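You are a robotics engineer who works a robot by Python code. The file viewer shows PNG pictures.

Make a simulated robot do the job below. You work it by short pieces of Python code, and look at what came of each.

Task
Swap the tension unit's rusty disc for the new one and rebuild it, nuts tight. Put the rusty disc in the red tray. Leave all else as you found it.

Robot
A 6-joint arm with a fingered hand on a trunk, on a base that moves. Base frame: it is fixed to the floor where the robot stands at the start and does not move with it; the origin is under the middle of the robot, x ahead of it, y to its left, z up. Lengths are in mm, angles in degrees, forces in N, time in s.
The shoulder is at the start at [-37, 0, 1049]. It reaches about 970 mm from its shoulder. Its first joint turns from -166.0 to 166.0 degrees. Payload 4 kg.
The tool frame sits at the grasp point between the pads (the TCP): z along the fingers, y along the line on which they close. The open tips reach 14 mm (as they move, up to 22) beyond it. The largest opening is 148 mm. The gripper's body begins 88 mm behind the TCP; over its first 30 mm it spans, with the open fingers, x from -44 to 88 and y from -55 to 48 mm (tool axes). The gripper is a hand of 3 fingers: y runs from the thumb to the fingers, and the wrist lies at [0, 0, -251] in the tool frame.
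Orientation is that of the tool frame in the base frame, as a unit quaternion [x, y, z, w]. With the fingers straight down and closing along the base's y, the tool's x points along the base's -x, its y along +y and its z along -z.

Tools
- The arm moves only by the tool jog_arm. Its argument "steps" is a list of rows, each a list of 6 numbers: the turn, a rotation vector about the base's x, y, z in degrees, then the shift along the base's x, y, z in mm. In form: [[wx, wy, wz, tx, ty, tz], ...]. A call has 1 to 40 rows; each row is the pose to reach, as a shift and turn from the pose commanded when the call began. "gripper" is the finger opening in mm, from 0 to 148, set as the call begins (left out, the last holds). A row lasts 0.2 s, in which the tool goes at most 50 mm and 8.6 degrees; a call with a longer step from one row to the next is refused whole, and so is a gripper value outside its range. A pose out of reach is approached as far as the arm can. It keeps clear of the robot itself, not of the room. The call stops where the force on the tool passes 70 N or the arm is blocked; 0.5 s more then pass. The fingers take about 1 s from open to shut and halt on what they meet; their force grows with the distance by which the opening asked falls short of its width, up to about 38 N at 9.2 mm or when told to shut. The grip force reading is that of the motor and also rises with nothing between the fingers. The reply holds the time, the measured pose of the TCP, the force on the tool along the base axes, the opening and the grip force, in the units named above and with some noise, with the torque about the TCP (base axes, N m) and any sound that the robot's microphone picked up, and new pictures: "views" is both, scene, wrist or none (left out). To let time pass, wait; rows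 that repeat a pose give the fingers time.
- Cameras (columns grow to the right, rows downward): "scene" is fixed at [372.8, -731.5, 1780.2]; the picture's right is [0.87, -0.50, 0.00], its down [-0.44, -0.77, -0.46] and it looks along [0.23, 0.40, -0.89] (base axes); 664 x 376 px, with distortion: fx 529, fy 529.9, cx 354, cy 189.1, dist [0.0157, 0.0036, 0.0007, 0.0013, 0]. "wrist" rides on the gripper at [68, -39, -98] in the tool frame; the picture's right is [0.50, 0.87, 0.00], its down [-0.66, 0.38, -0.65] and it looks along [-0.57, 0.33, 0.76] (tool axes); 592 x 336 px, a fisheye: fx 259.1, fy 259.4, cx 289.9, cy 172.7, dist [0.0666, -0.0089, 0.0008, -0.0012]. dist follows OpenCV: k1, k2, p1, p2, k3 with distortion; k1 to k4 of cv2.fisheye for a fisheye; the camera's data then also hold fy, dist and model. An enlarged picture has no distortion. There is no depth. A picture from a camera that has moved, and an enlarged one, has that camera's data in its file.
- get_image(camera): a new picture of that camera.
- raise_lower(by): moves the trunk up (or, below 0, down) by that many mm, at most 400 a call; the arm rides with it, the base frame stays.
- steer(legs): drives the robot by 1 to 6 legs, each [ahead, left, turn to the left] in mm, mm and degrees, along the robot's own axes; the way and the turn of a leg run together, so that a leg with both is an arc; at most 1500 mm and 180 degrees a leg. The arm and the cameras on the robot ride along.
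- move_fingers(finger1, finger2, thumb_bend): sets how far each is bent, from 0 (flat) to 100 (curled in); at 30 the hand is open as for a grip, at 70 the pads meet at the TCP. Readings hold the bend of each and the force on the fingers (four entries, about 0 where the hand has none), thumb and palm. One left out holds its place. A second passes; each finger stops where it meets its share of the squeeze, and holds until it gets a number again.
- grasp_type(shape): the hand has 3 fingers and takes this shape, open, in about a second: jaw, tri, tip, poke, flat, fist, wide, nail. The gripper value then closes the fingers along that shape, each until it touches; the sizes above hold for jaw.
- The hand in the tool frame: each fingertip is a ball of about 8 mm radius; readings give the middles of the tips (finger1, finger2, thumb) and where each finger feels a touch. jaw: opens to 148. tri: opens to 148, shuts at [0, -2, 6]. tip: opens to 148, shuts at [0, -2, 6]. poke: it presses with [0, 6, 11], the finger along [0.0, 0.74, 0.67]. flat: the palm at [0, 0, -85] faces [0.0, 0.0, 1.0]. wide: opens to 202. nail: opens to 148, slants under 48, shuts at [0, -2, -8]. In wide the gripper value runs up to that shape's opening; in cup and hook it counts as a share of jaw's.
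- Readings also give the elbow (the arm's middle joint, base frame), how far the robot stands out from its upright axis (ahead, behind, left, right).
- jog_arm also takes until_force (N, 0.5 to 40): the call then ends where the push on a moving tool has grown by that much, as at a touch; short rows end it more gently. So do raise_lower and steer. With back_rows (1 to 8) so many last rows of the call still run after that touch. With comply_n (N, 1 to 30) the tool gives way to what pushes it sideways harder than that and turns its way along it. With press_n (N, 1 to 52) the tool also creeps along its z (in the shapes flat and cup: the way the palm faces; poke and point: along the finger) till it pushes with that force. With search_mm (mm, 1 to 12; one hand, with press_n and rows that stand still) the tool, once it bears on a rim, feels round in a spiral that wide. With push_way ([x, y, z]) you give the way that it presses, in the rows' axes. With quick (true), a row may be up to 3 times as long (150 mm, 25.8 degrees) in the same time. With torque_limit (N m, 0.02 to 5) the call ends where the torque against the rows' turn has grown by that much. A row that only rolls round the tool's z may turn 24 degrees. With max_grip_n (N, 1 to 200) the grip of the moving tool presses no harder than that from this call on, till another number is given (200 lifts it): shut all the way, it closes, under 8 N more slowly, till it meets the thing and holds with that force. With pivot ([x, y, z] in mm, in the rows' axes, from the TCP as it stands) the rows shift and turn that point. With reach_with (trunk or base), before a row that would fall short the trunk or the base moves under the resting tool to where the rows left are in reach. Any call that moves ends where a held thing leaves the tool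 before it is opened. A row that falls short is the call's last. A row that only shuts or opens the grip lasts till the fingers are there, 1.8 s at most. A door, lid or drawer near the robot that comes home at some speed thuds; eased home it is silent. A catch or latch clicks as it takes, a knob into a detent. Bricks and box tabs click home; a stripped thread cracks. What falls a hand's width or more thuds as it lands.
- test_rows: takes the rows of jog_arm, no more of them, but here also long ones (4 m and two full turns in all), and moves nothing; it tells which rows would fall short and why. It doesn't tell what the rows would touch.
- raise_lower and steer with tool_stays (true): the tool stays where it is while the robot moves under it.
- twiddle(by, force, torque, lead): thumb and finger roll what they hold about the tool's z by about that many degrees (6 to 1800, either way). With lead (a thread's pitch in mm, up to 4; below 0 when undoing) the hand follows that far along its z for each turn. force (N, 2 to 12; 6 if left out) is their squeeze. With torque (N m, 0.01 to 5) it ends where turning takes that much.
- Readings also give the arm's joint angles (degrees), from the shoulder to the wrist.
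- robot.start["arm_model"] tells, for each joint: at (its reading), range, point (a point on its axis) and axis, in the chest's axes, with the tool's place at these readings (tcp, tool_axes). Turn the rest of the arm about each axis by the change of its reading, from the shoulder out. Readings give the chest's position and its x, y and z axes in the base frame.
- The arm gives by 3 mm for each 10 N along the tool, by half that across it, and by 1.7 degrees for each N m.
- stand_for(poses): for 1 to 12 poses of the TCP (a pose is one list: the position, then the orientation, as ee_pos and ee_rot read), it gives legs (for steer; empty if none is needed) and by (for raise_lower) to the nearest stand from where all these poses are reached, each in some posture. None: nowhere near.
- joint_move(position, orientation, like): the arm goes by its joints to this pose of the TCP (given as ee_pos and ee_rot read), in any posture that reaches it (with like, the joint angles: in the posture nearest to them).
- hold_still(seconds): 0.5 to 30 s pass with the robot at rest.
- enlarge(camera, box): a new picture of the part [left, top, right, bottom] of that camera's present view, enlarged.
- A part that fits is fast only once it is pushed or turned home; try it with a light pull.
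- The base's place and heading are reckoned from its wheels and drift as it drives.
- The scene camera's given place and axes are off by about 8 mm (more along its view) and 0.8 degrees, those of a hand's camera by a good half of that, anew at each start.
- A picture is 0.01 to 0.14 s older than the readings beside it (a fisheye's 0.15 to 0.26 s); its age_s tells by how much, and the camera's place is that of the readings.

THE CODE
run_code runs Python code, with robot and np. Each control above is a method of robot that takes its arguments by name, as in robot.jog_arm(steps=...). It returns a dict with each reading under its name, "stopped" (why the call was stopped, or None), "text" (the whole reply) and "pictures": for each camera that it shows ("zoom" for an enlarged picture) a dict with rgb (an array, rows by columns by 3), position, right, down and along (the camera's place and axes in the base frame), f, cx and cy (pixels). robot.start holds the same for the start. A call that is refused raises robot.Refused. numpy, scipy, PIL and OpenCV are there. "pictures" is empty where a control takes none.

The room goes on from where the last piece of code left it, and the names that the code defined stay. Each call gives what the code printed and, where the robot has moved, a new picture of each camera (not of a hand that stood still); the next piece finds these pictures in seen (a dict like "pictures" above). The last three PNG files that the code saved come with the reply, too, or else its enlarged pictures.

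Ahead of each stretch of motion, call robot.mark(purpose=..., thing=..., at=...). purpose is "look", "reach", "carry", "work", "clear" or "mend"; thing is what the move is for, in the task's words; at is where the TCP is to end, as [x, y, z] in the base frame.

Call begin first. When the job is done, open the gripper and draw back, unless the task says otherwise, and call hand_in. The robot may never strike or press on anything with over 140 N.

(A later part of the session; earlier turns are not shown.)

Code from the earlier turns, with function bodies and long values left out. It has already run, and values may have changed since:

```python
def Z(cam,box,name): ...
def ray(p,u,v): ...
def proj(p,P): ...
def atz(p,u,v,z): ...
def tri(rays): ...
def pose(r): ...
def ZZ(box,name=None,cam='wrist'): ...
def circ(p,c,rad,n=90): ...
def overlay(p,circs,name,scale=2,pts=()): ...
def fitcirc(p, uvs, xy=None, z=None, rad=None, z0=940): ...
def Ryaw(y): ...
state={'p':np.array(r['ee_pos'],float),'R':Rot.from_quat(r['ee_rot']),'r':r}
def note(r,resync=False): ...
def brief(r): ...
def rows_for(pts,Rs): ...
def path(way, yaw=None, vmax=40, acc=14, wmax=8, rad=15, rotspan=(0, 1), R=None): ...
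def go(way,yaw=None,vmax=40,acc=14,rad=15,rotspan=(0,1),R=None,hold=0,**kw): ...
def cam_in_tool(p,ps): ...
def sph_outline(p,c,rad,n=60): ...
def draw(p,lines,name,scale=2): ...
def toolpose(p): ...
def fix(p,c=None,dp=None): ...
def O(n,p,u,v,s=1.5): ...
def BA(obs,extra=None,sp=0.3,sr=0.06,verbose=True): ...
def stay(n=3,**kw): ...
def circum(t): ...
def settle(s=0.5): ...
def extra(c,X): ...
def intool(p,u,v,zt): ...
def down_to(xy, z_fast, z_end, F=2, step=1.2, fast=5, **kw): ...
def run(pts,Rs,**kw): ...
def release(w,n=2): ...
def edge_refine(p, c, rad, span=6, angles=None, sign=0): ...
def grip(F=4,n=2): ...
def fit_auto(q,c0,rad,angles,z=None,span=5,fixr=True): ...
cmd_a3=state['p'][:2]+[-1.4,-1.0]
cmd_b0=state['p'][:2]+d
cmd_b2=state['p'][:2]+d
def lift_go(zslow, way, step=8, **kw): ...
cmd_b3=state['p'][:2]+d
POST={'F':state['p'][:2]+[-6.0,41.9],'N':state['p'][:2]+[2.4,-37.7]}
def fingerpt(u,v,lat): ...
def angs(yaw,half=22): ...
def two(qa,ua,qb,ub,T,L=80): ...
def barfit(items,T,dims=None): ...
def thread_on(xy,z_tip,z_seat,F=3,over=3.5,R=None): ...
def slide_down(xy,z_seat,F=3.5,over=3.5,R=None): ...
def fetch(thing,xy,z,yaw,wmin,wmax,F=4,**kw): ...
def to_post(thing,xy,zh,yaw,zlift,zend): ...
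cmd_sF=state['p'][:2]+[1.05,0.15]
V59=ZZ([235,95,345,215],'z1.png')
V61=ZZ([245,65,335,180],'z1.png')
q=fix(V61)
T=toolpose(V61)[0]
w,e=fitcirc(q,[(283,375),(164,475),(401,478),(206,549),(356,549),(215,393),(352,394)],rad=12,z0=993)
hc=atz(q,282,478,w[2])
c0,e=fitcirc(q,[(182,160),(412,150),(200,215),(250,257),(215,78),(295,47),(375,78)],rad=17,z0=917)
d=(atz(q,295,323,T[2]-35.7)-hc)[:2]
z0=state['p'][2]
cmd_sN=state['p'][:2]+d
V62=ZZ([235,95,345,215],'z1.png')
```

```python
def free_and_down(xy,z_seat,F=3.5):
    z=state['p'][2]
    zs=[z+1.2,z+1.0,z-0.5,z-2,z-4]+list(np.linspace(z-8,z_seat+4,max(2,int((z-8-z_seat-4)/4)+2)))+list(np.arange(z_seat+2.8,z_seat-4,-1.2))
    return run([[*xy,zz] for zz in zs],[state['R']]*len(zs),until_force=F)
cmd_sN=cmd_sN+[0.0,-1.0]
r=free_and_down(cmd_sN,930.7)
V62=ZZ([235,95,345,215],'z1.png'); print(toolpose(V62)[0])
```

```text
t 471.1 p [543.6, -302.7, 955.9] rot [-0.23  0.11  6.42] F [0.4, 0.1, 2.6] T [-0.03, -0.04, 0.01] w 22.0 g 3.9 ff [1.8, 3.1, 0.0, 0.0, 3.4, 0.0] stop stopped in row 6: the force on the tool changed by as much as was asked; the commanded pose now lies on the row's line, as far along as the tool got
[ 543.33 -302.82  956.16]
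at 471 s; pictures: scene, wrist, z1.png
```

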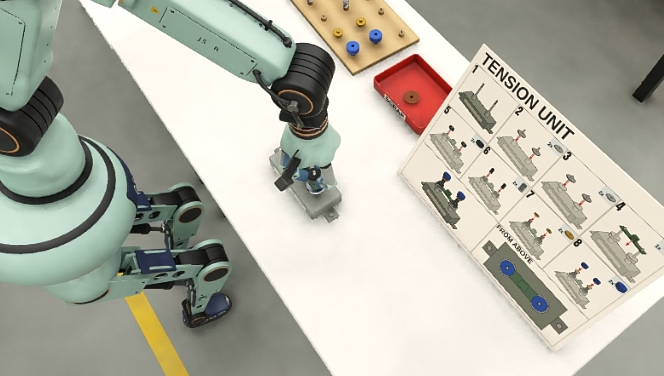

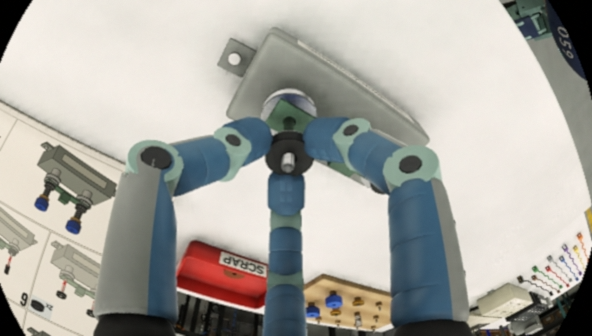

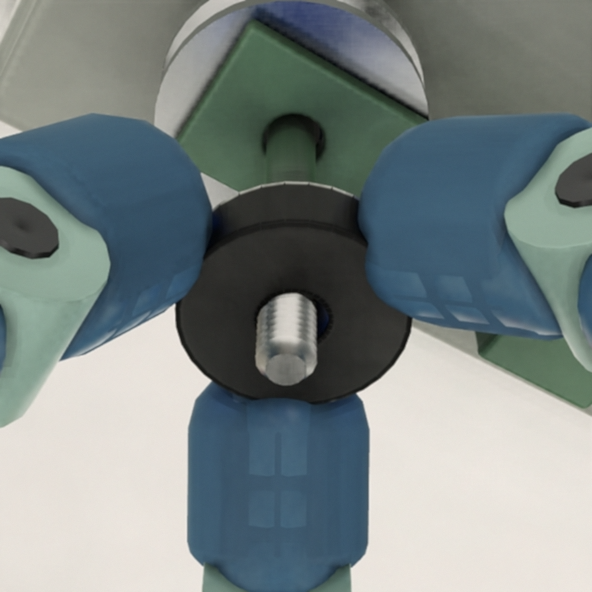

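```python
h=settle(); brief(h); print(h['fingertips'],h.get('touch'))
V63=ZZ([255,120,325,190],'z1.png'); S6=ZZ([298,160,334,196],'z2.png','scene')
```

```text
t 471.6 p [543.7, -302.8, 956.1] rot [-0.23  0.11  6.42] F [1.0, -0.9, 1.4] T [-0.05, 0.0, 0.02] w 20.7 g 3.1 ff [1.5, 2.8, 0.1, 0.1, 3.0, 0.1] stop None
[[15.2, 9.0, 6.1], [-15.9, 7.4, 5.1], [0.5, -16.3, 4.8]] [[11.7, 7.8, 5.9], [-10.3, 4.0, 4.8], [0.9, -11.1, 4.8]]
at 472 s; pictures: scene, wrist, z1.png, z2.png
```

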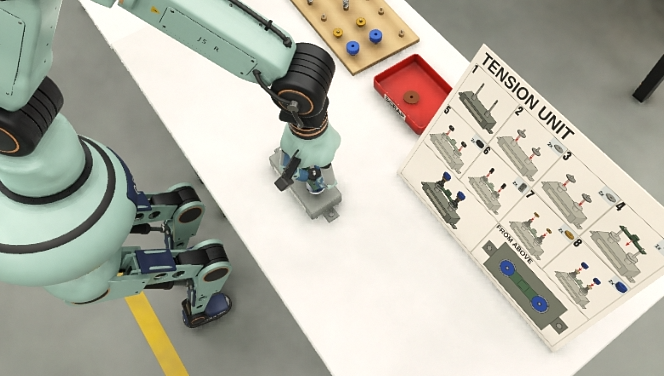

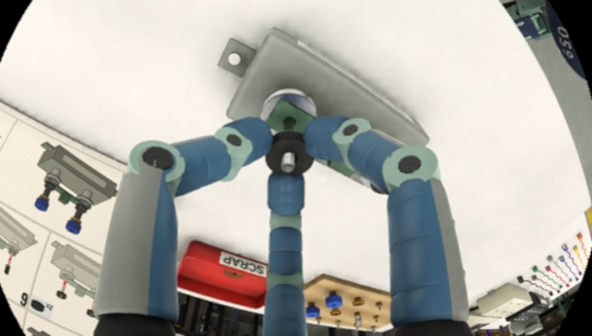

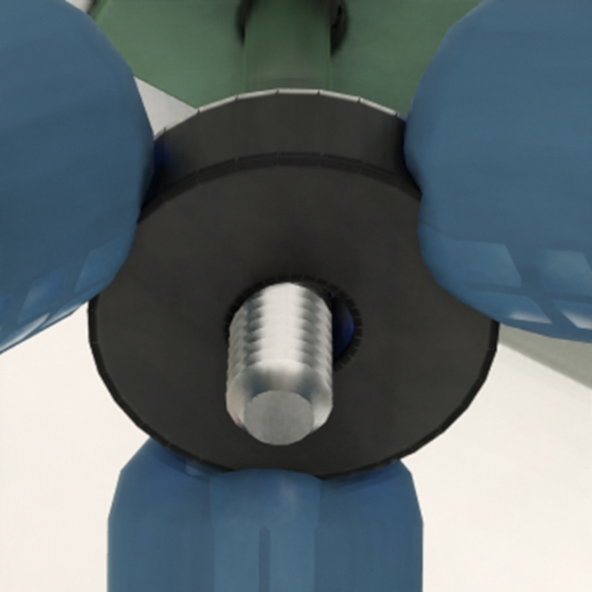

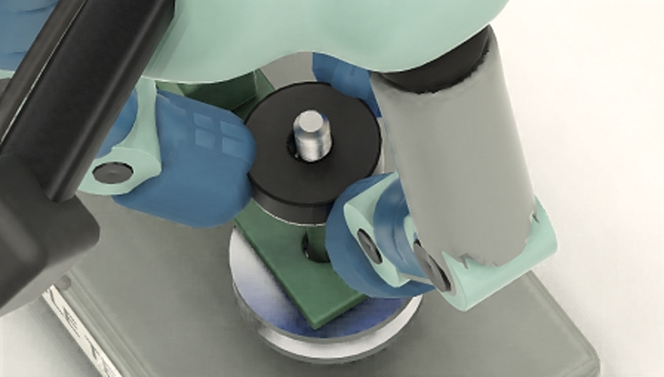

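```python
robot.mark(purpose='mend',thing='near spacer caught on the post',at=[*cmd_sN,931])
cmd_sN=cmd_sN+np.array([0.77,-0.64])*1.4
z=state['p'][2]
r=run([[*state['p'][:2],z+2],[*cmd_sN,z+4]],[state['R']]*2)
h=settle(); brief(h)
V64=ZZ([255,120,325,190],'z1.png')
```

```text
t 472.5 p [544.2, -304.2, 958.9] rot [-0.23  0.23  6.42] F [0.7, 0.7, 0.3] T [0.02, 0.01, 0.0] w 21.0 g 2.9 ff [1.5, 2.7, 0.0, 0.1, 2.4, 0.1] stop None
t 473.0 p [544.1, -304.2, 958.7] rot [-0.23  0.11  6.42] F [-0.1, -0.3, -0.1] T [-0.02, -0.02, -0.01] w 21.0 g 2.9 ff [1.4, 2.7, 0.1, 0.0, 2.4, 0.0] stop None
at 473 s; pictures: scene, wrist, z1.png
```

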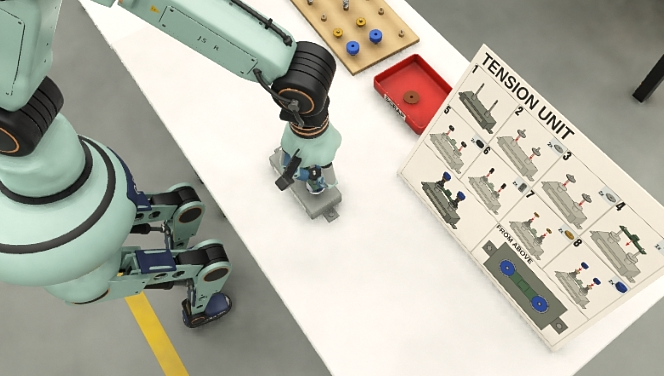

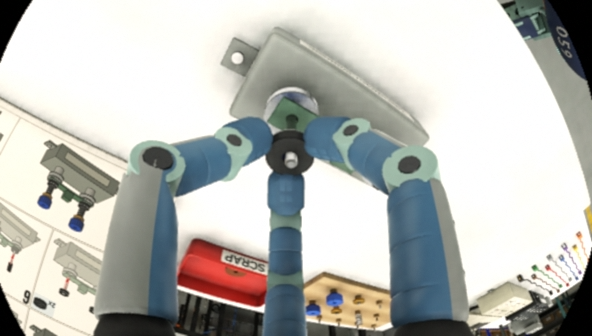

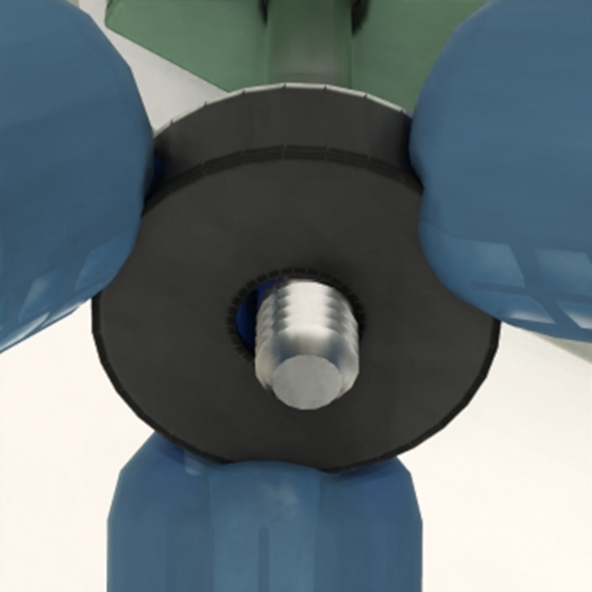

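```python
cmd_sN=cmd_sN+np.array([-0.59,0.81])*0.65-np.array([0.81,0.59])*0.2
z=state['p'][2]
zs=[z,z-1,z-2.2,z-3.4,z-4.6,z-6,z-8]+list(np.linspace(z-12,935,4))+list(np.arange(933.8,926,-1.2))
r=run([[*cmd_sN,zz] for zz in zs],[state['R']]*len(zs),until_force=3.5)
V64=ZZ([235,95,345,215],'z1.png'); print(toolpose(V64)[0])
```

```text
t 476.4 p [544.1, -302.2, 933.5] rot [-0.23  0.23  6.42] F [0.4, 0.5, 1.7] T [0.04, 0.05, 0.03] w 20.5 g 3.9 ff [5.0, 3.2, 0.1, 0.1, 3.2, 0.1] stop stopped in row 15: the force on the tool changed by as much as was asked; the commanded pose now lies on the row's line, as far along as the tool got
[ 545.54 -303.65  935.16]
at 476 s; pictures: scene, wrist, z1.png
```

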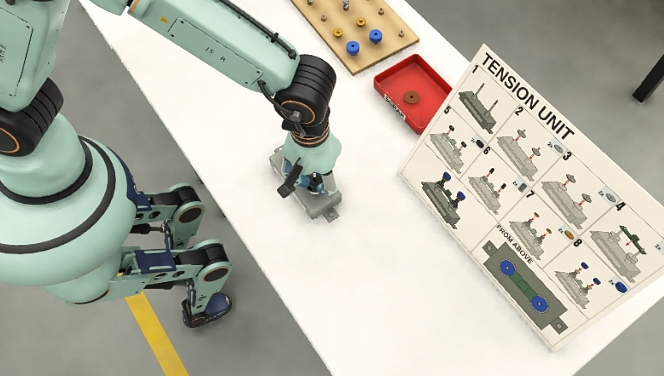

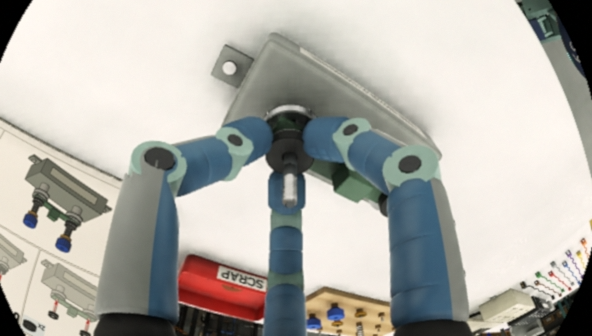

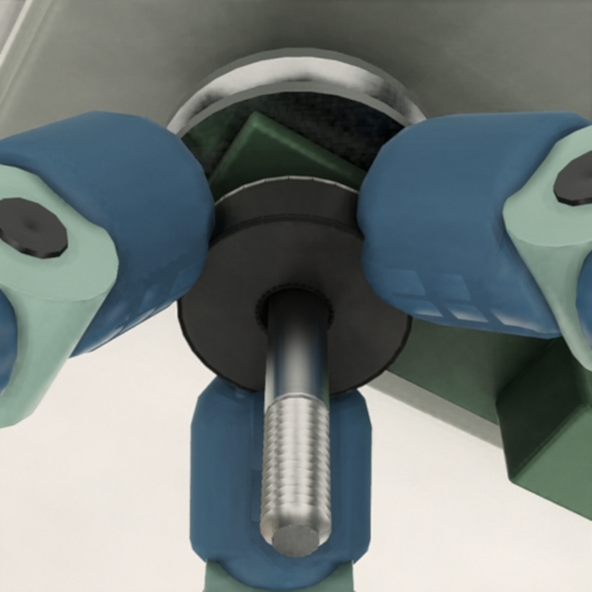

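```python
state['p'][2]=934.2
robot.mark(purpose='clear',thing='near spacer on the post',at=[*state['p'][:2],995])
release(34)
V65=ZZ([235,95,345,215],'z3.png')
r=fetch('far spring',cmd_a3+[0.8,1.0],900,33,5,13)
V66=ZZ([235,95,345,205],'z2.png')
h=to_post('far spring onto the far post',POST['F']+[0.3,-0.3],1002,6,915,947)
V67=ZZ([245,65,335,185],'z1.png'); print(toolpose(V67)[0])
```

```text
t 477.7 p [543.2, -302.6, 932.6] rot [-0.23  0.11  6.42] F [-0.2, -0.5, 0.7] T [0.01, 0.01, 0.05] w 32.8 g 0.1 ff [0.0, 0.1, 0.0, 0.0, 0.1, 0.0] stop None
t 482.1 p [761.4, 143.0, 898.4] rot [ 0.12  0.23 33.24] F [1.1, 0.1, -0.1] T [-0.02, -0.02, 0.02] w 32.6 g 0.1 ff [0.1, 0.1, 0.0, 0.0, 0.1, 0.0] stop None
t 483.6 p [761.5, 142.8, 898.4] rot [ 0.12  0.23 33.24] F [0.5, -1.0, 0.5] T [-0.04, 0.0, 0.01] w 8.6 g 3.8 ff [3.7, 3.8, 0.0, 0.1, 4.5, 0.0] stop None
 tips [[11.0, 6.1, 6.1], [-13.1, 6.8, 6.0], [0.1, -9.6, 5.2]] centre (array([-1.15,  2.9 ]), np.float64(12.566304326636734)) touch [[5.2, 4.8, 5.6], [-8.0, 4.5, 5.7], [-0.4, -3.5, 5.5]]
t 487.9 p [533.2, -223.9, 1000.7] rot [0.   0.   6.07] F [-0.1, 0.0, 0.1] T [0.0, 0.02, -0.01] w 8.2 g 3.1 ff [2.6, 3.4, 0.0, 0.1, 2.9, 0.0] stop None
t 488.4 p [533.3, -223.8, 1000.8] rot [-0.11  0.    6.07] F [0.3, 0.7, -0.5] T [-0.01, 0.0, 0.03] w 8.3 g 2.9 ff [2.6, 3.7, 0.0, 0.0, 3.1, 0.1] stop None
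[ 532.85 -222.69 1000.45]
at 488 s; pictures: scene, wrist, z3.png, z2.png, z1.png
```

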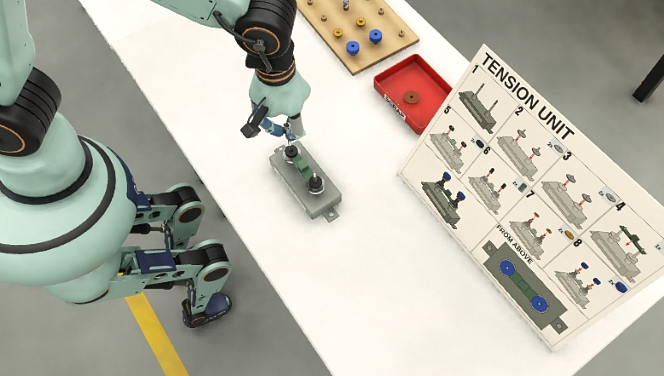

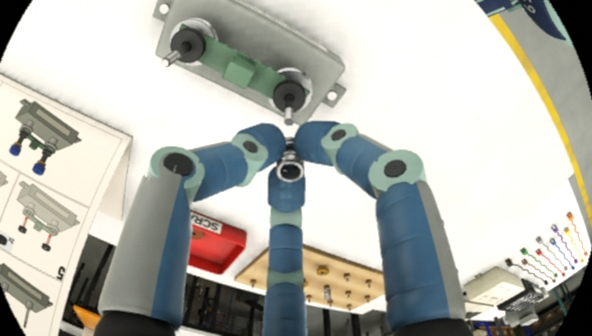

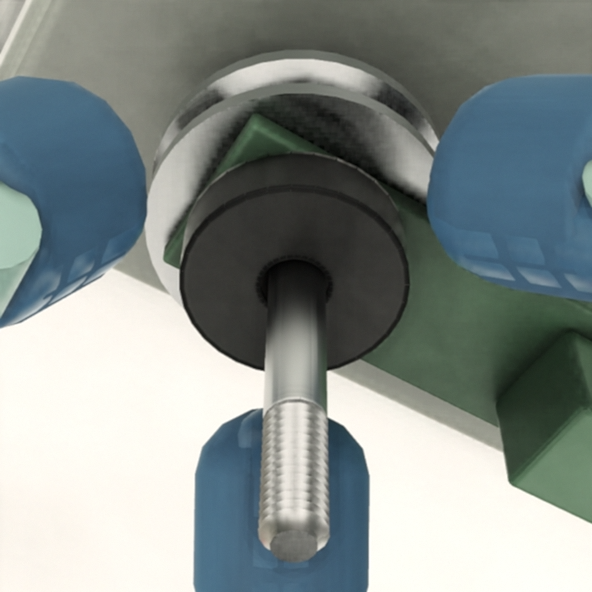

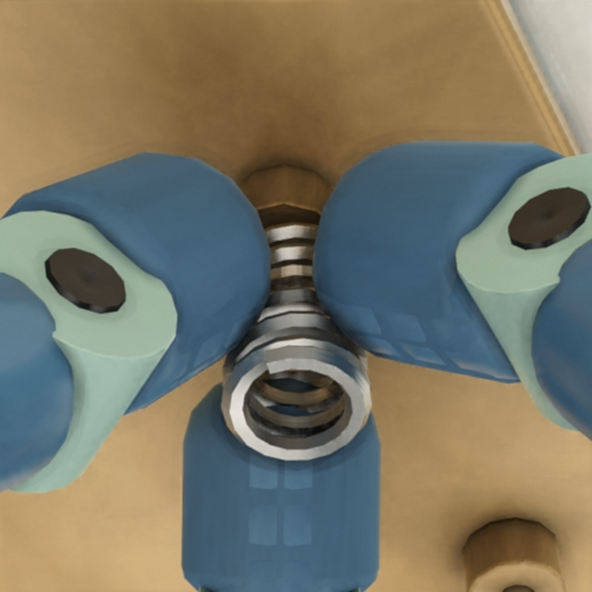

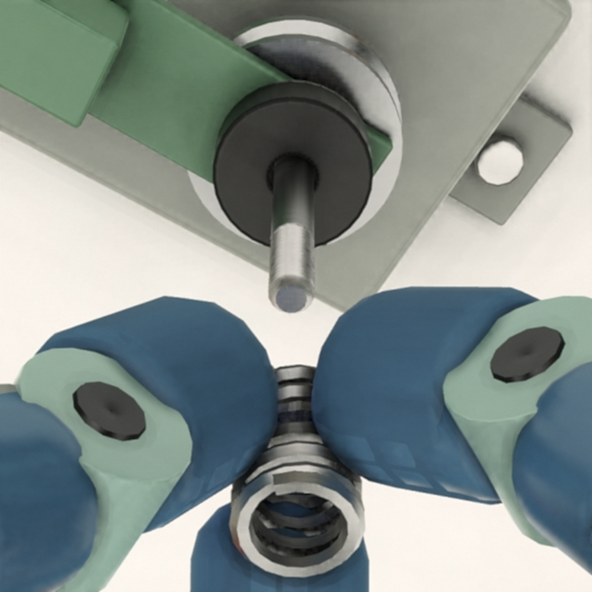

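```python
q=fix(V67); T=toolpose(V67)[0]
pts=[(297,481),(231,528),(364,526),(298,577),(249,562),(346,561),(252,494),(342,494)]
w,e=fitcirc(q,pts,rad=6.4,z0=T[2]+3);print('spring top by size',w[:3]-T,e)
away=np.array([np.cos(np.radians(36)),np.sin(np.radians(36))])
for zt in (2.5,3.5,4.5):
    c_=fitcirc(q,pts,z=T[2]+zt)[0]; be=atz(q,294,365,T[2]+zt-21.8)-T
    print(zt,'top',c_[:2]-T[:2],c_[3],'bottom',be[:2]+6.5*away)
w2,e=fitcirc(q,[(294,101),(214,172),(372,174),(238,123),(350,124),(238,228),(348,228)],rad=12,z0=927);print('spacer',w2[:3]-T,e)
print('tip',atz(q,291,299,w2[2]+36)-T,atz(q,291,299,T[2]-38)-T)
```

```text
spring top by size [-0.73  1.04  7.05] 0.2048498760578754
2.5 top [2.43 3.37] 6.717996462766611 bottom [3.09 3.11]
3.5 top [1.73 2.86] 6.647589246311158 bottom [2.56 2.73]
4.5 top [1.04 2.35] 6.577182029856664 bottom [2.03 2.34]
spacer [  1.86   1.48 -78.15] 0.10369584449245473
tip [  1.92   1.61 -42.15] [ -0.03   0.21 -38.  ]
at 488 s; pictures: none, as the robot has not moved
```

```python
l,rr,e=fit_auto(q,w2[:3],12,np.r_[np.arange(-60,20,4),np.arange(55,130,4)],span=3); print('spacer auto',l-T,e)
tip=atz(q,291,299,T[2]-38.8)-T; print(tip)
z0=state['p'][2]
cmd_pF=state['p'][:2]+tip[:2]-[2.0,2.5]; print(cmd_pF)
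r=thread_on(cmd_pF,z0-38.6+18,z0-74.4+18,F=2.5,over=4)
V68=ZZ([235,95,345,215],'z1.png'); print(toolpose(V68)[0])
```

```text
spacer auto [  0.6    0.44 -75.04] 0.005585747871846181
[  0.35   0.48 -38.8 ]
[ 531.75 -225.97]
t 493.9 p [530.9, -223.7, 942.5] rot [-0.11  0.    6.07] F [0.2, 0.7, 1.6] T [-0.01, 0.0, -0.02] w 8.2 g 3.7 ff [3.1, 3.9, 0.0, 0.1, 2.9, 0.0] stop stopped in row 25: the force on the tool changed by as much as was asked; the commanded pose now lies on the row's line, as far along as the tool got
  tip at 981.4 seat at 945.6 now 942.5
[ 534.08 -225.99  944.52]
at 494 s; pictures: scene, wrist, z1.png
```

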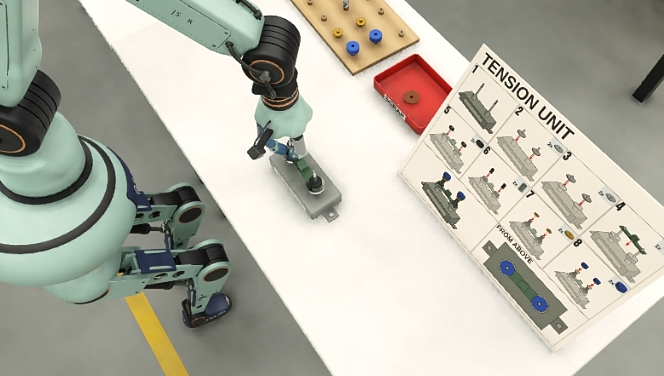

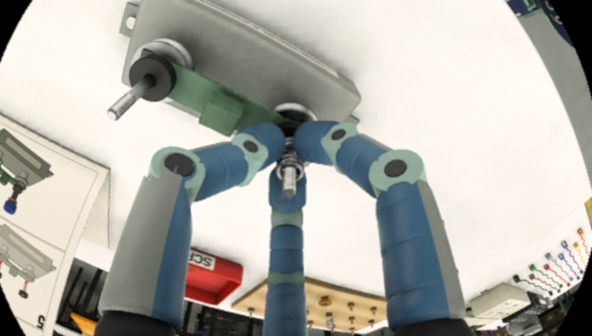

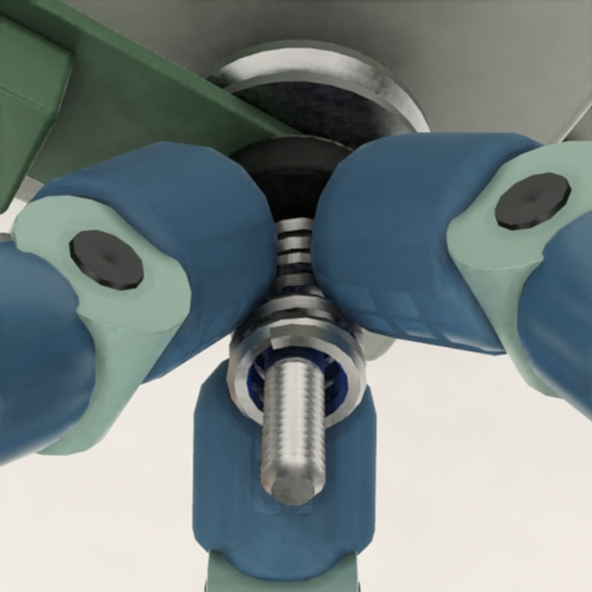

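```python
state['p'][2]=943.6
robot.mark(purpose='clear',thing='far spring on the post',at=[*state['p'][:2],995])
release(32)
r=fetch('near spring',cmd_b2+[0.2,0.0],901.3,-27,5,13)
V69=ZZ([235,95,345,205],'z2.png')
h=to_post('near spring onto the near post',POST['N']+[0.3,-0.3],1003,-27,915,947)
V70=ZZ([245,65,335,185],'z1.png'); print(toolpose(V70)[0])
```

```text
t 495.3 p [530.9, -223.3, 942.2] rot [-0.11  0.    6.07] F [-0.2, 1.4, 0.3] T [0.02, 0.01, 0.02] w 32.2 g 0.1 ff [0.0, 0.0, 0.0, 0.0, 1.1, 0.0] stop None
t 499.2 p [825.3, 88.9, 901.6] rot [  0.     0.12 -26.93] F [-0.7, -0.3, -0.4] T [0.0, 0.0, -0.02] w 31.8 g 0.0 ff [0.0, 0.0, 0.0, 0.0, 0.1, 0.1] stop None
t 500.7 p [825.3, 88.9, 901.8] rot [  0.12   0.   -26.93] F [0.9, 0.0, -0.2] T [-0.03, 0.04, -0.02] w 10.5 g 2.9 ff [3.6, 3.0, 0.1, 0.1, 3.1, 0.0] stop None
 tips [[9.5, 6.1, 6.0], [-13.4, 6.7, 5.9], [0.3, -12.0, 5.7]] centre (array([-2.1 ,  0.61]), np.float64(12.835593512223511)) touch [[5.0, 2.6, 5.9], [-7.1, 4.6, 6.0], [-0.2, -5.7, 6.6]]
t 505.2 p [542.3, -302.6, 1001.9] rot [  0.12   0.   -26.82] F [-0.6, -0.9, -0.8] T [-0.01, 0.03, -0.03] w 9.5 g 4.4 ff [3.5, 3.5, 0.0, 0.0, 3.2, 0.1] stop None
t 505.7 p [542.3, -302.5, 1002.0] rot [  0.12   0.   -26.93] F [-0.9, -0.6, -0.8] T [0.0, 0.0, 0.01] w 9.5 g 4.1 ff [3.6, 3.5, 0.1, 0.0, 3.1, 0.1] stop None
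[ 543.23 -303.09 1002.39]
at 506 s; pictures: scene, wrist, z2.png, z1.png
```

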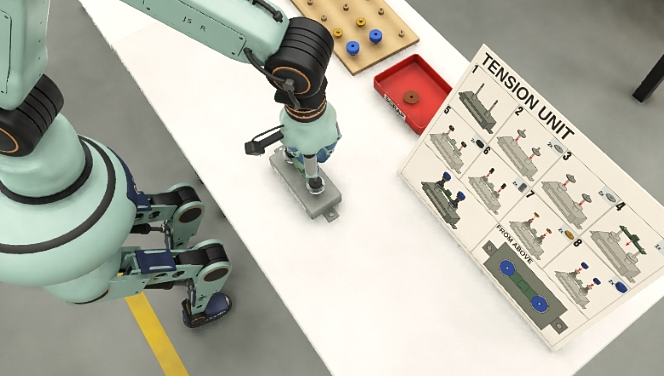

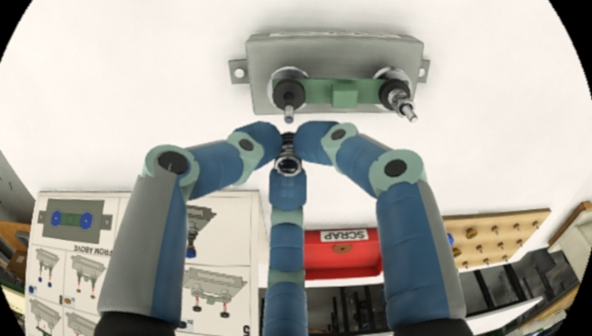

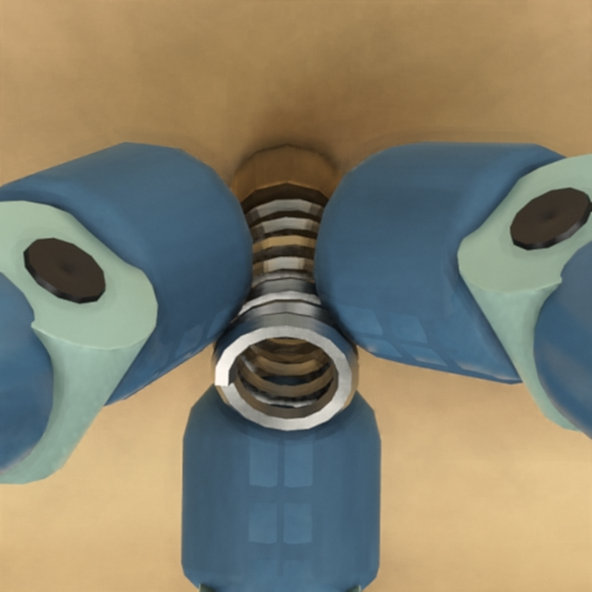

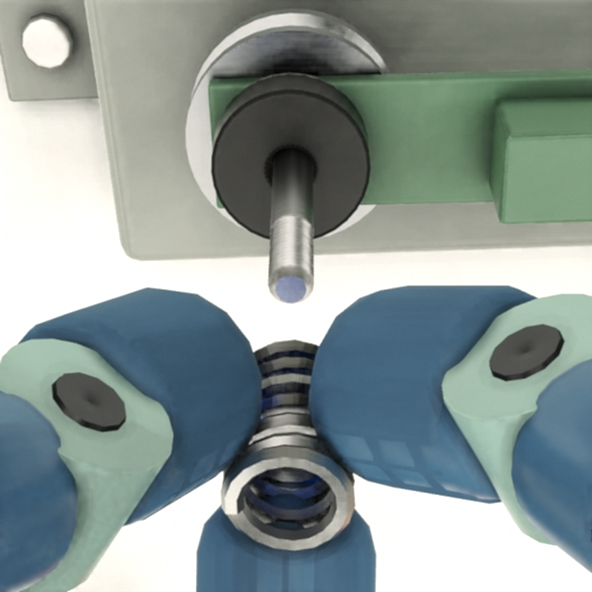

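```python
q=fix(V70); T=toolpose(V70)[0]
def post_from_spacer(q,T,yaw,tip_uv,guess=None):
    a=yaw+30
    c0=atz(q,*tip_uv,T[2]-(state['p'][2]-963.0)); c0[2]-=36
    l,rr,e=fit_auto(q,c0,12,np.r_[np.arange(a-92,a-18,3),np.arange(a+18,a+93,3)],span=6)
    tip=atz(q,*tip_uv,l[2]+36); print('spacer',l-T,e,'tip',tip-T); return tip-T
tip=post_from_spacer(q,T,-27,(290,289))
pts=[(288,457),(222,502),(354,501),(288,550),(240,536),(336,535),(244,469),(332,469)]
away=np.array([np.cos(np.radians(3)),np.sin(np.radians(3))])
c_=fitcirc(q,pts,z=T[2]+1.3)[0]; be=atz(q,288,340,T[2]+1.3-21.8)-T
top=c_[:2]-T[:2]; bot=be[:2]+6.5*away; print('top',top,c_[3],'bottom',bot)
d=tip[:2]-(0.35*top+0.65*bot); print(d); assert np.linalg.norm(d)<3
z0=state['p'][2]
cmd_pN=state['p'][:2]+d
r=thread_on(cmd_pN,z0+tip[2]+20.3,z0+tip[2]-36+20.3,F=2.5,over=4)
V71=ZZ([235,95,345,215],'z1.png'); print(toolpose(V71)[0])
```

```text
spacer [  0.29  -0.1  -76.68] 0.03866493789467551 tip [  0.21   0.16 -40.68]
top [1.51 0.36] 6.5127515087465415 bottom [1.77 0.14]
[-1.47 -0.06]
t 510.9 p [540.7, -304.4, 946.7] rot [  0.12   0.   -26.93] F [0.3, -0.3, 0.7] T [0.01, -0.02, 0.0] w 9.6 g 3.1 ff [3.1, 3.1, 0.1, 0.0, 3.4, 0.0] stop stopped in row 24: the force on the tool changed by as much as was asked; the commanded pose now lies on the row's line, as far along as the tool got
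  tip at 982.6 seat at 946.6 now 946.7
[ 541.48 -304.67  946.55]
at 511 s; pictures: scene, wrist, z1.png
```

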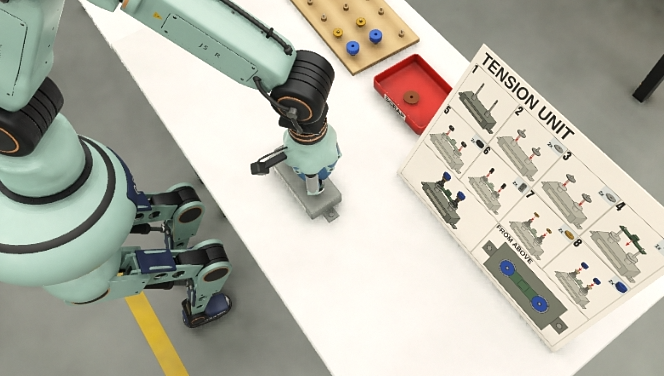

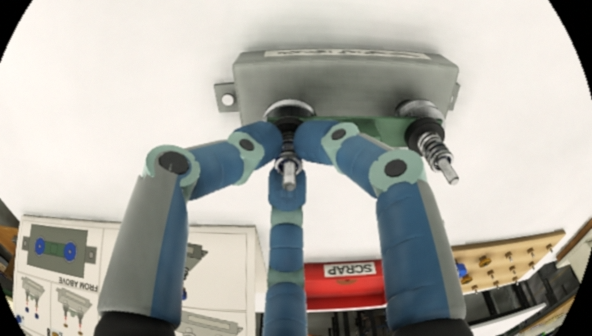

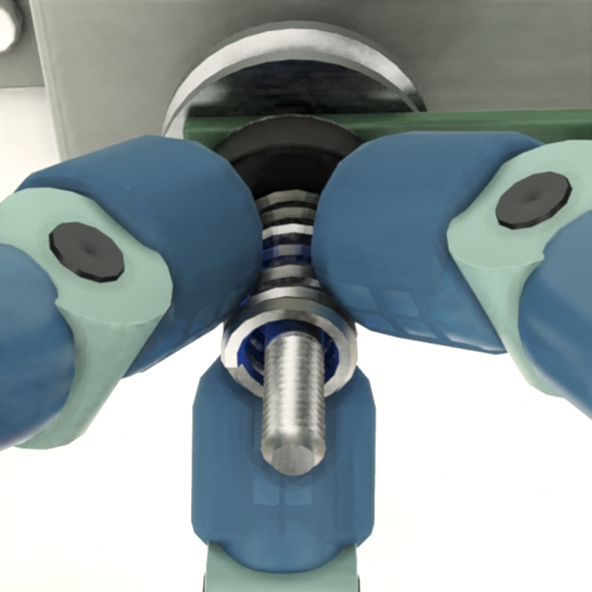

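```python
robot.mark(purpose='clear',thing='near spring on the post',at=[*state['p'][:2],995])
release(34)
r=fetch('far brass washer',[769.0,23.8],889,-27,13,21)
V72=ZZ([235,95,345,205],'z2.png')
h=to_post('far washer onto the far post',POST['F']+[0.3,-0.3],996,-27,902,957)
V73=ZZ([245,65,335,185],'z1.png'); print(toolpose(V73)[0])
```

```text
t 512.3 p [540.7, -304.4, 946.5] rot [  0.12   0.   -26.93] F [-0.6, 0.0, -0.5] T [0.03, 0.01, 0.01] w 33.2 g 0.0 ff [0.0, 0.0, 0.0, 0.0, 0.0, 0.1] stop None
t 516.1 p [768.6, 24.5, 887.9] rot [  0.12   0.   -26.93] F [-0.9, -0.5, -0.6] T [0.0, 0.01, -0.02] w 33.3 g 0.0 ff [0.1, 0.0, 0.0, 0.0, 0.1, 0.0] stop None
t 517.2 p [768.5, 24.5, 887.5] rot [  0.12   0.   -26.93] F [-0.3, -0.1, -0.4] T [-0.01, -0.02, -0.03] w 17.1 g 4.7 ff [3.8, 3.7, 0.0, 0.0, 3.6, 0.0] stop None
 tips [[13.6, 8.0, 6.4], [-14.8, 8.0, 6.3], [-0.2, -17.5, 6.3]] centre (array([-0.6, -0.8]), np.float64(16.70537779892584)) touch [[8.3, 4.5, 5.9], [-10.0, 5.5, 5.9], [-1.2, -11.2, 6.0]]
t 520.8 p [533.3, -224.8, 993.9] rot [  0.12   0.   -26.93] F [0.2, 0.1, -0.5] T [-0.02, -0.01, 0.01] w 17.1 g 3.9 ff [3.1, 3.5, 0.0, 0.0, 3.6, 0.1] stop None
t 521.3 p [533.5, -224.6, 993.9] rot [  0.12   0.   -26.93] F [0.1, 0.0, -0.5] T [-0.02, 0.02, 0.04] w 17.1 g 4.1 ff [3.1, 3.4, 0.0, 0.1, 3.6, 0.0] stop None
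[ 533.47 -223.43  994.91]
at 521 s; pictures: scene, wrist, z2.png, z1.png
```

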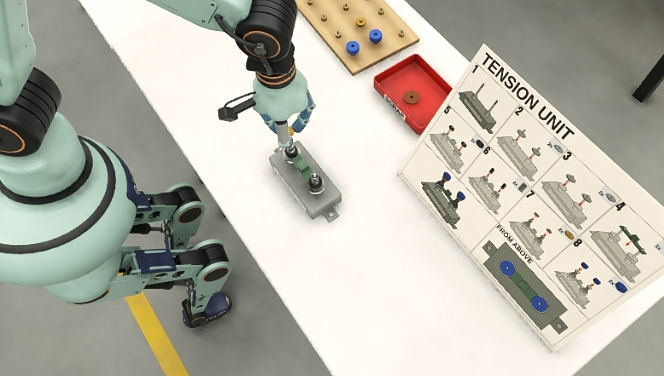

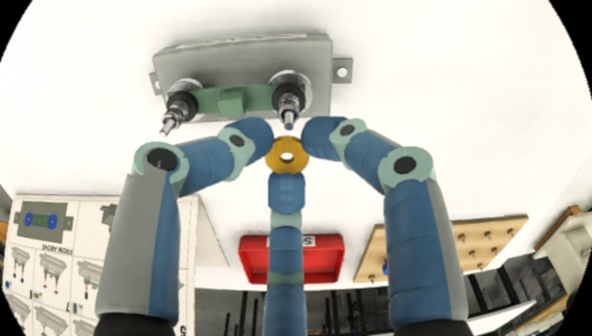

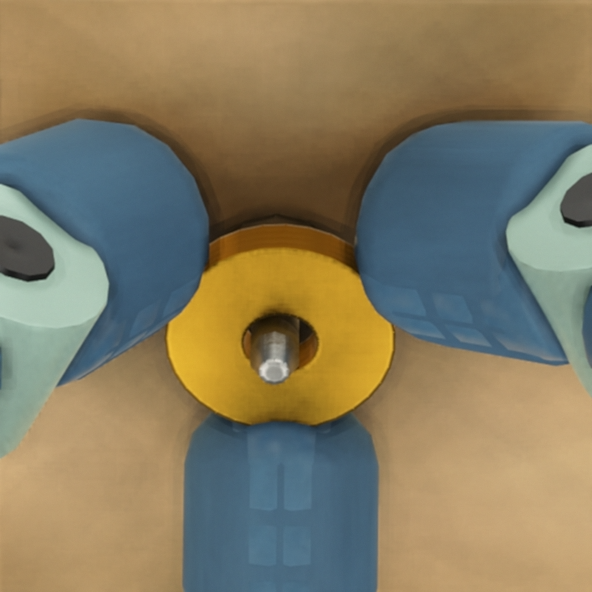

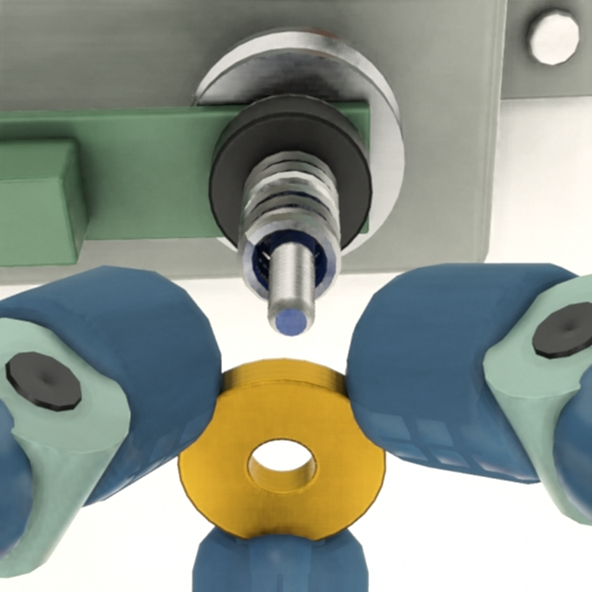

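```python
q=fix(V73); T=toolpose(V73)[0]
def post_from_spacer(q,T,yaw,tip_uv,zt):
    a=yaw+30
    c0=atz(q,*tip_uv,T[2]-(zt-962.6)); c0[2]-=36
    l,rr,e=fit_auto(q,c0,12,np.r_[np.arange(a-95,a-45,2),np.arange(a+45,a+96,2)],span=6)
    tip=atz(q,*tip_uv,l[2]+36); t2=atz(q,*tip_uv,T[2]-(zt-962.6)); print('spacer',l-T,e,'tip',tip-T,'by z',t2-T); return (tip+t2)/2-T
tip=post_from_spacer(q,T,-27,(291,321),994.4)
c0,e=fitcirc(q,[(283,381),(178,462),(386,462),(215,527),(348,528),(230,394),(336,394)],rad=10.9,z0=990);print('washer',c0[:3]-T,e)
w,rr,e=fit_auto(q,c0[:3],11,np.r_[np.arange(3-88,3-30,2),np.arange(3+30,3+89,2)],span=3); print('washer auto',w-T,e)
hc=atz(q,282,466,w[2])-T; print('hole',hc)
d=(tip-hc)[:2]; print(d)
```

```text
spacer [  0.69  -0.06 -69.12] 0.03625407955842341 tip [  0.42   0.36 -33.12] by z [ -0.37   0.32 -31.8 ]
washer [ 0.01 -0.37 -2.81] 0.15097104299853825
washer auto [ 0.15 -0.44 -3.36] 0.029685508736799093
hole [ 0.07 -0.38 -3.36]
[-0.04  0.72]
at 521 s; pictures: none, as the robot has not moved
```

```python
z0=state['p'][2]
cmd_wF=state['p'][:2]+[0.15,0.73]
r=thread_on(cmd_wF,z0-32.7+7.3,z0-32.7-14+7.3,F=2.5,over=4)
V74=ZZ([235,95,345,215],'z1.png'); print(toolpose(V74)[0])
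```

```text
t 526.1 p [533.9, -224.0, 954.0] rot [  0.12   0.   -26.93] F [-0.9, -0.7, 0.5] T [0.01, 0.0, 0.01] w 17.2 g 4.0 ff [3.5, 3.7, 0.0, 0.0, 3.6, 0.1] stop stopped in row 21: the force on the tool changed by as much as was asked; the commanded pose now lies on the row's line, as far along as the tool got
  tip at 970.6 seat at 956.6 now 954.0
[ 534.55 -223.18  954.59]
at 526 s; pictures: scene, wrist, z1.png
```

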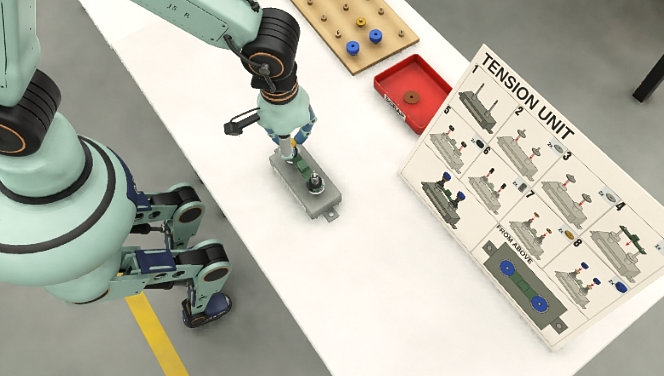

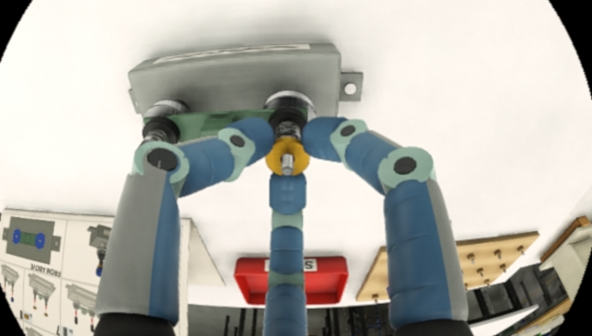

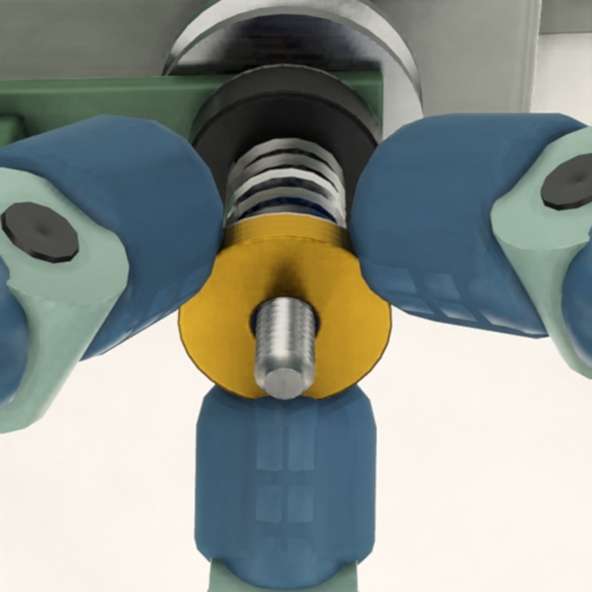

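```python
state['p'][2]=954.3
robot.mark(purpose='clear',thing='far washer on the post',at=[*state['p'][:2],995])
release(35)
r=fetch('near brass washer',[828.5,27.2],889,-27,13,21)
V75=ZZ([235,95,345,205],'z2.png')
h=to_post('near washer onto the near post',POST['N']+[0.2,0.0],995,-27,902,956)
V76=ZZ([245,65,335,185],'z1.png'); print(toolpose(V76)[0])
```

```text
t 527.2 p [533.9, -224.0, 953.5] rot [  0.12   0.   -26.93] F [-0.3, -0.3, 0.2] T [-0.02, 0.01, 0.0] w 34.8 g 0.1 ff [0.0, 0.0, 0.0, 0.0, 0.1, 0.0] stop None
t 530.9 p [828.4, 27.3, 889.0] rot [  0.     0.12 -26.93] F [-0.5, 0.6, 0.0] T [0.0, -0.04, -0.01] w 34.8 g 0.0 ff [0.0, 0.0, 0.0, 0.0, 0.1, 0.0] stop None
t 532.3 p [828.4, 27.3, 889.3] rot [  0.12   0.   -26.93] F [-0.1, -0.1, 0.1] T [-0.01, -0.02, 0.02] w 18.2 g 4.2 ff [3.9, 3.8, 0.0, 0.1, 3.4, 0.1] stop None
 tips [[13.6, 7.9, 6.0], [-15.7, 8.7, 5.7], [0.0, -17.1, 5.3]] centre (array([-1.28, -0.2 ]), np.float64(16.945279233867083)) touch [[9.0, 5.1, 5.3], [-9.4, 6.1, 6.1], [-0.3, -11.6, 6.1]]
t 536.3 p [542.9, -304.2, 995.0] rot [  0.12   0.   -26.82] F [0.3, -0.1, 0.3] T [0.04, -0.02, 0.01] w 18.4 g 4.4 ff [3.6, 3.6, 0.1, 0.0, 3.3, 0.0] stop None
t 536.8 p [543.0, -304.2, 994.9] rot [  0.12   0.   -26.93] F [0.9, 0.3, 0.6] T [0.0, 0.01, 0.01] w 18.4 g 3.6 ff [3.6, 3.6, 0.1, 0.0, 3.2, 0.0] stop None
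[ 543.76 -303.56  996.04]
at 537 s; pictures: scene, wrist, z2.png, z1.png
```

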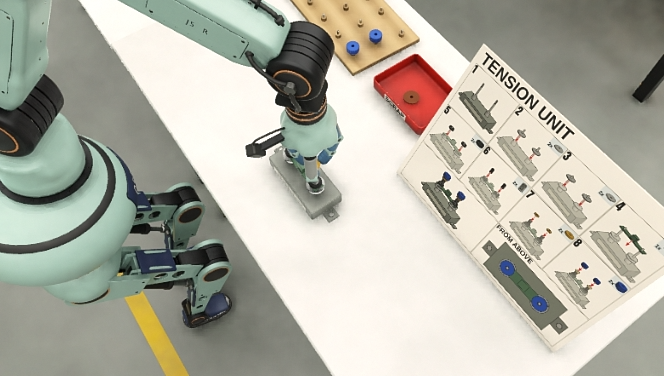

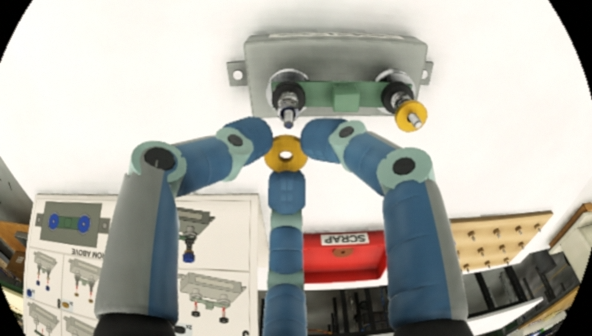

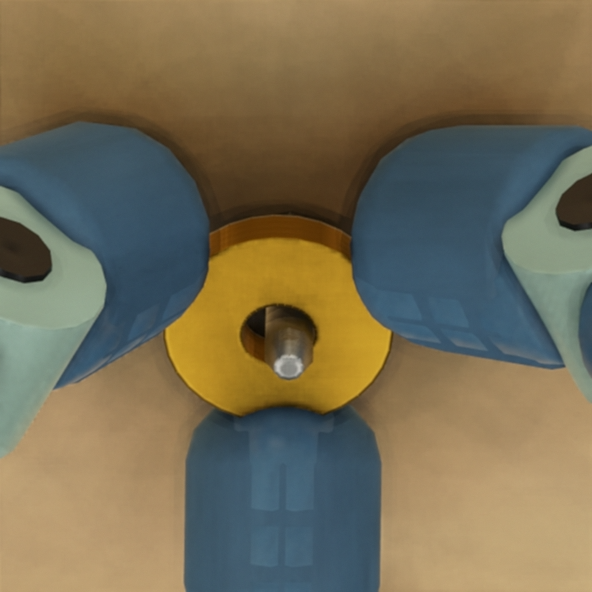

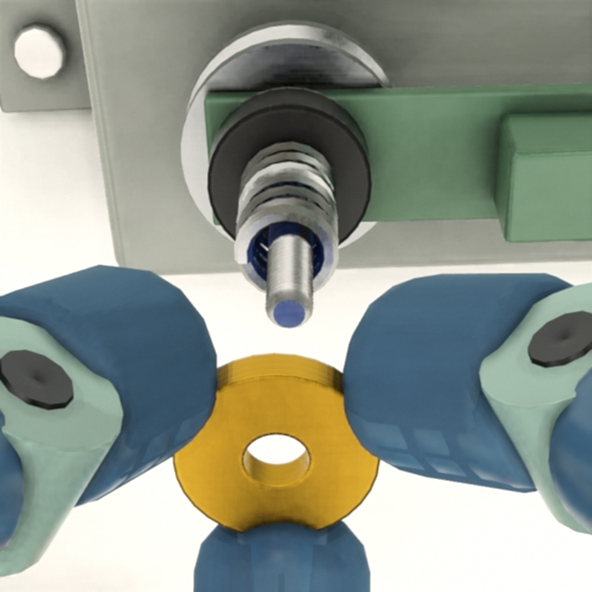

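```python
q=fix(V76); T=toolpose(V76)[0]
tip=post_from_spacer(q,T,-27,(289,313),995.5)
c0,e=fitcirc(q,[(277,376),(174,457),(380,457),(210,520),(343,521),(226,388),(330,389)],rad=10.9,z0=990);print('washer',c0[:3]-T,e)
w,rr,e=fit_auto(q,c0[:3],11,np.r_[np.arange(3-80,3-30,2),np.arange(3+30,3+81,2)],span=3); print('washer auto',w-T,e)
hc=atz(q,276.5,460,w[2])-T; print('hole',hc)
d=(tip-hc)[:2]; print(d); assert np.linalg.norm(d)<2.5
z0=state['p'][2]
cmd_wN=state['p'][:2]+d
zt=z0+tip[2]-hc[2]+4
r=thread_on(cmd_wN,zt,zt-14.5,F=2.5,over=4)
V77=ZZ([235,95,345,215],'z1.png'); print(toolpose(V77)[0])
```

```text
spacer [ -0.12  -0.33 -70.02] 0.03394161720029487 tip [ -0.23   0.03 -34.02] by z [ -0.89  -0.   -32.9 ]
washer [ 0.57 -0.91 -4.51] 0.12274915892023941
washer auto [-0.45 -1.14 -3.91] 0.03638597559862866
hole [-0.27 -1.   -3.91]
[-0.29  1.01]
t 541.2 p [542.4, -301.6, 955.7] rot [  0.12   0.   -26.93] F [-0.2, 0.1, 1.7] T [0.01, -0.02, 0.0] w 17.9 g 4.2 ff [3.7, 3.9, 0.0, 0.1, 3.6, 0.0] stop stopped in row 19: the force on the tool changed by as much as was asked; the commanded pose now lies on the row's line, as far along as the tool got
  tip at 969.5 seat at 955.0 now 955.7
[ 542.19 -302.19  956.37]
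at 541 s; pictures: scene, wrist, z1.png
```

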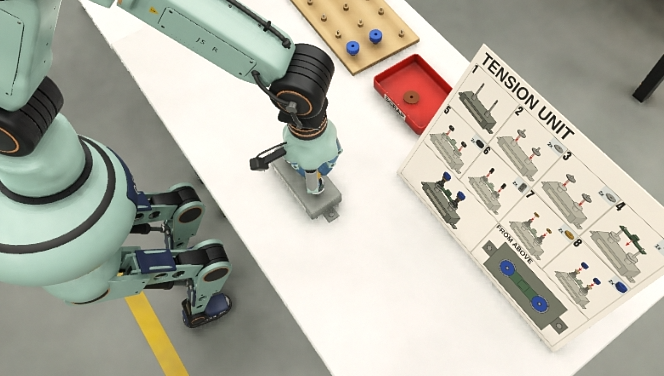

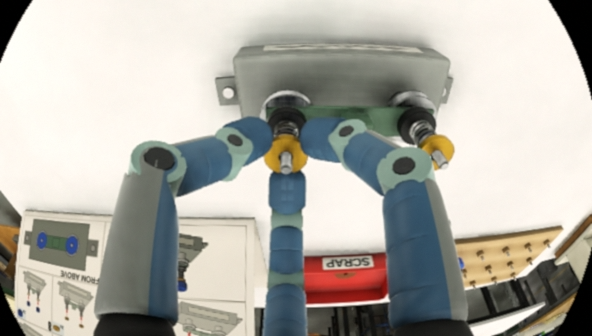

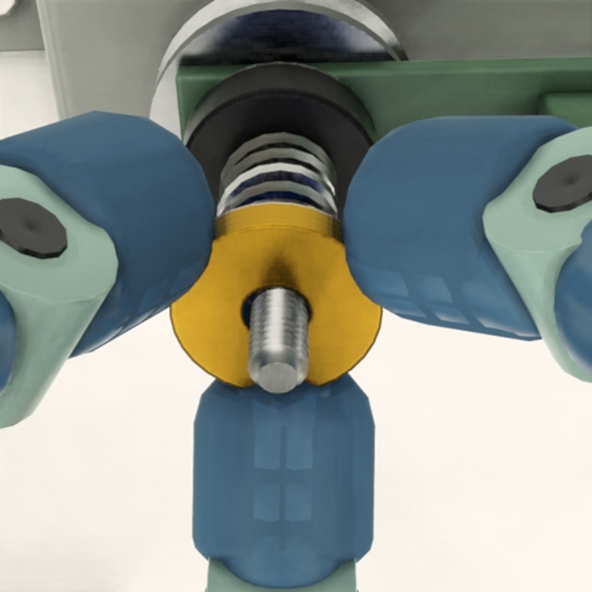

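```python
state['p'][2]=956.0
robot.mark(purpose='clear',thing='near washer on the post',at=[*state['p'][:2],995])
release(40)
r=fetch('near nut',cmd_b0+[0.1,0.0],895.5,-27,21,28,F=6)
V78=ZZ([235,95,345,205],'z2.png')
h=to_post('near nut onto the near post',cmd_wN+[0.0,-0.7],1006,-27,912,972)
V79=ZZ([245,65,335,195],'z1.png'); print(toolpose(V79)[0])
```

```text
t 542.5 p [542.3, -302.1, 956.1] rot [  0.12   0.   -26.93] F [0.0, 0.9, -0.5] T [0.04, -0.03, -0.01] w 39.2 g 0.0 ff [0.0, 0.0, 0.0, 0.0, 0.0, 0.1] stop None
t 546.2 p [833.3, -31.8, 894.2] rot [  0.     0.12 -26.93] F [0.4, 0.1, 0.2] T [0.01, 0.02, -0.03] w 39.2 g 0.1 ff [0.0, 0.0, 0.0, 0.0, 0.0, 0.0] stop None
t 547.6 p [833.3, -31.9, 894.5] rot [  0.12   0.   -26.93] F [-0.7, 0.6, -0.1] T [0.03, -0.01, 0.01] w 22.8 g 5.9 ff [5.7, 5.4, 0.0, 0.1, 5.4, 0.0] stop None
 tips [[17.9, 9.7, 6.3], [-16.8, 9.6, 6.0], [0.5, -18.6, 6.6]] centre (array([0.58, 0.85]), np.float64(19.452932928623763)) touch [[11.7, 7.1, 6.1], [-11.9, 6.9, 5.8], [0.2, -13.7, 5.6]]
t 551.6 p [541.0, -301.6, 1005.3] rot [  0.12   0.   -26.93] F [0.3, 0.8, 0.4] T [-0.01, 0.01, -0.03] w 23.2 g 6.4 ff [5.4, 5.2, 0.0, 0.1, 5.5, 0.1] stop None
t 552.1 p [541.2, -301.5, 1005.4] rot [  0.12   0.   -26.93] F [0.3, 0.0, -0.1] T [0.01, -0.05, 0.0] w 23.2 g 6.2 ff [5.5, 5.3, 0.0, 0.1, 5.7, 0.0] stop None
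[ 541.62 -302.39 1006.69]
at 552 s; pictures: scene, wrist, z2.png, z1.png
```

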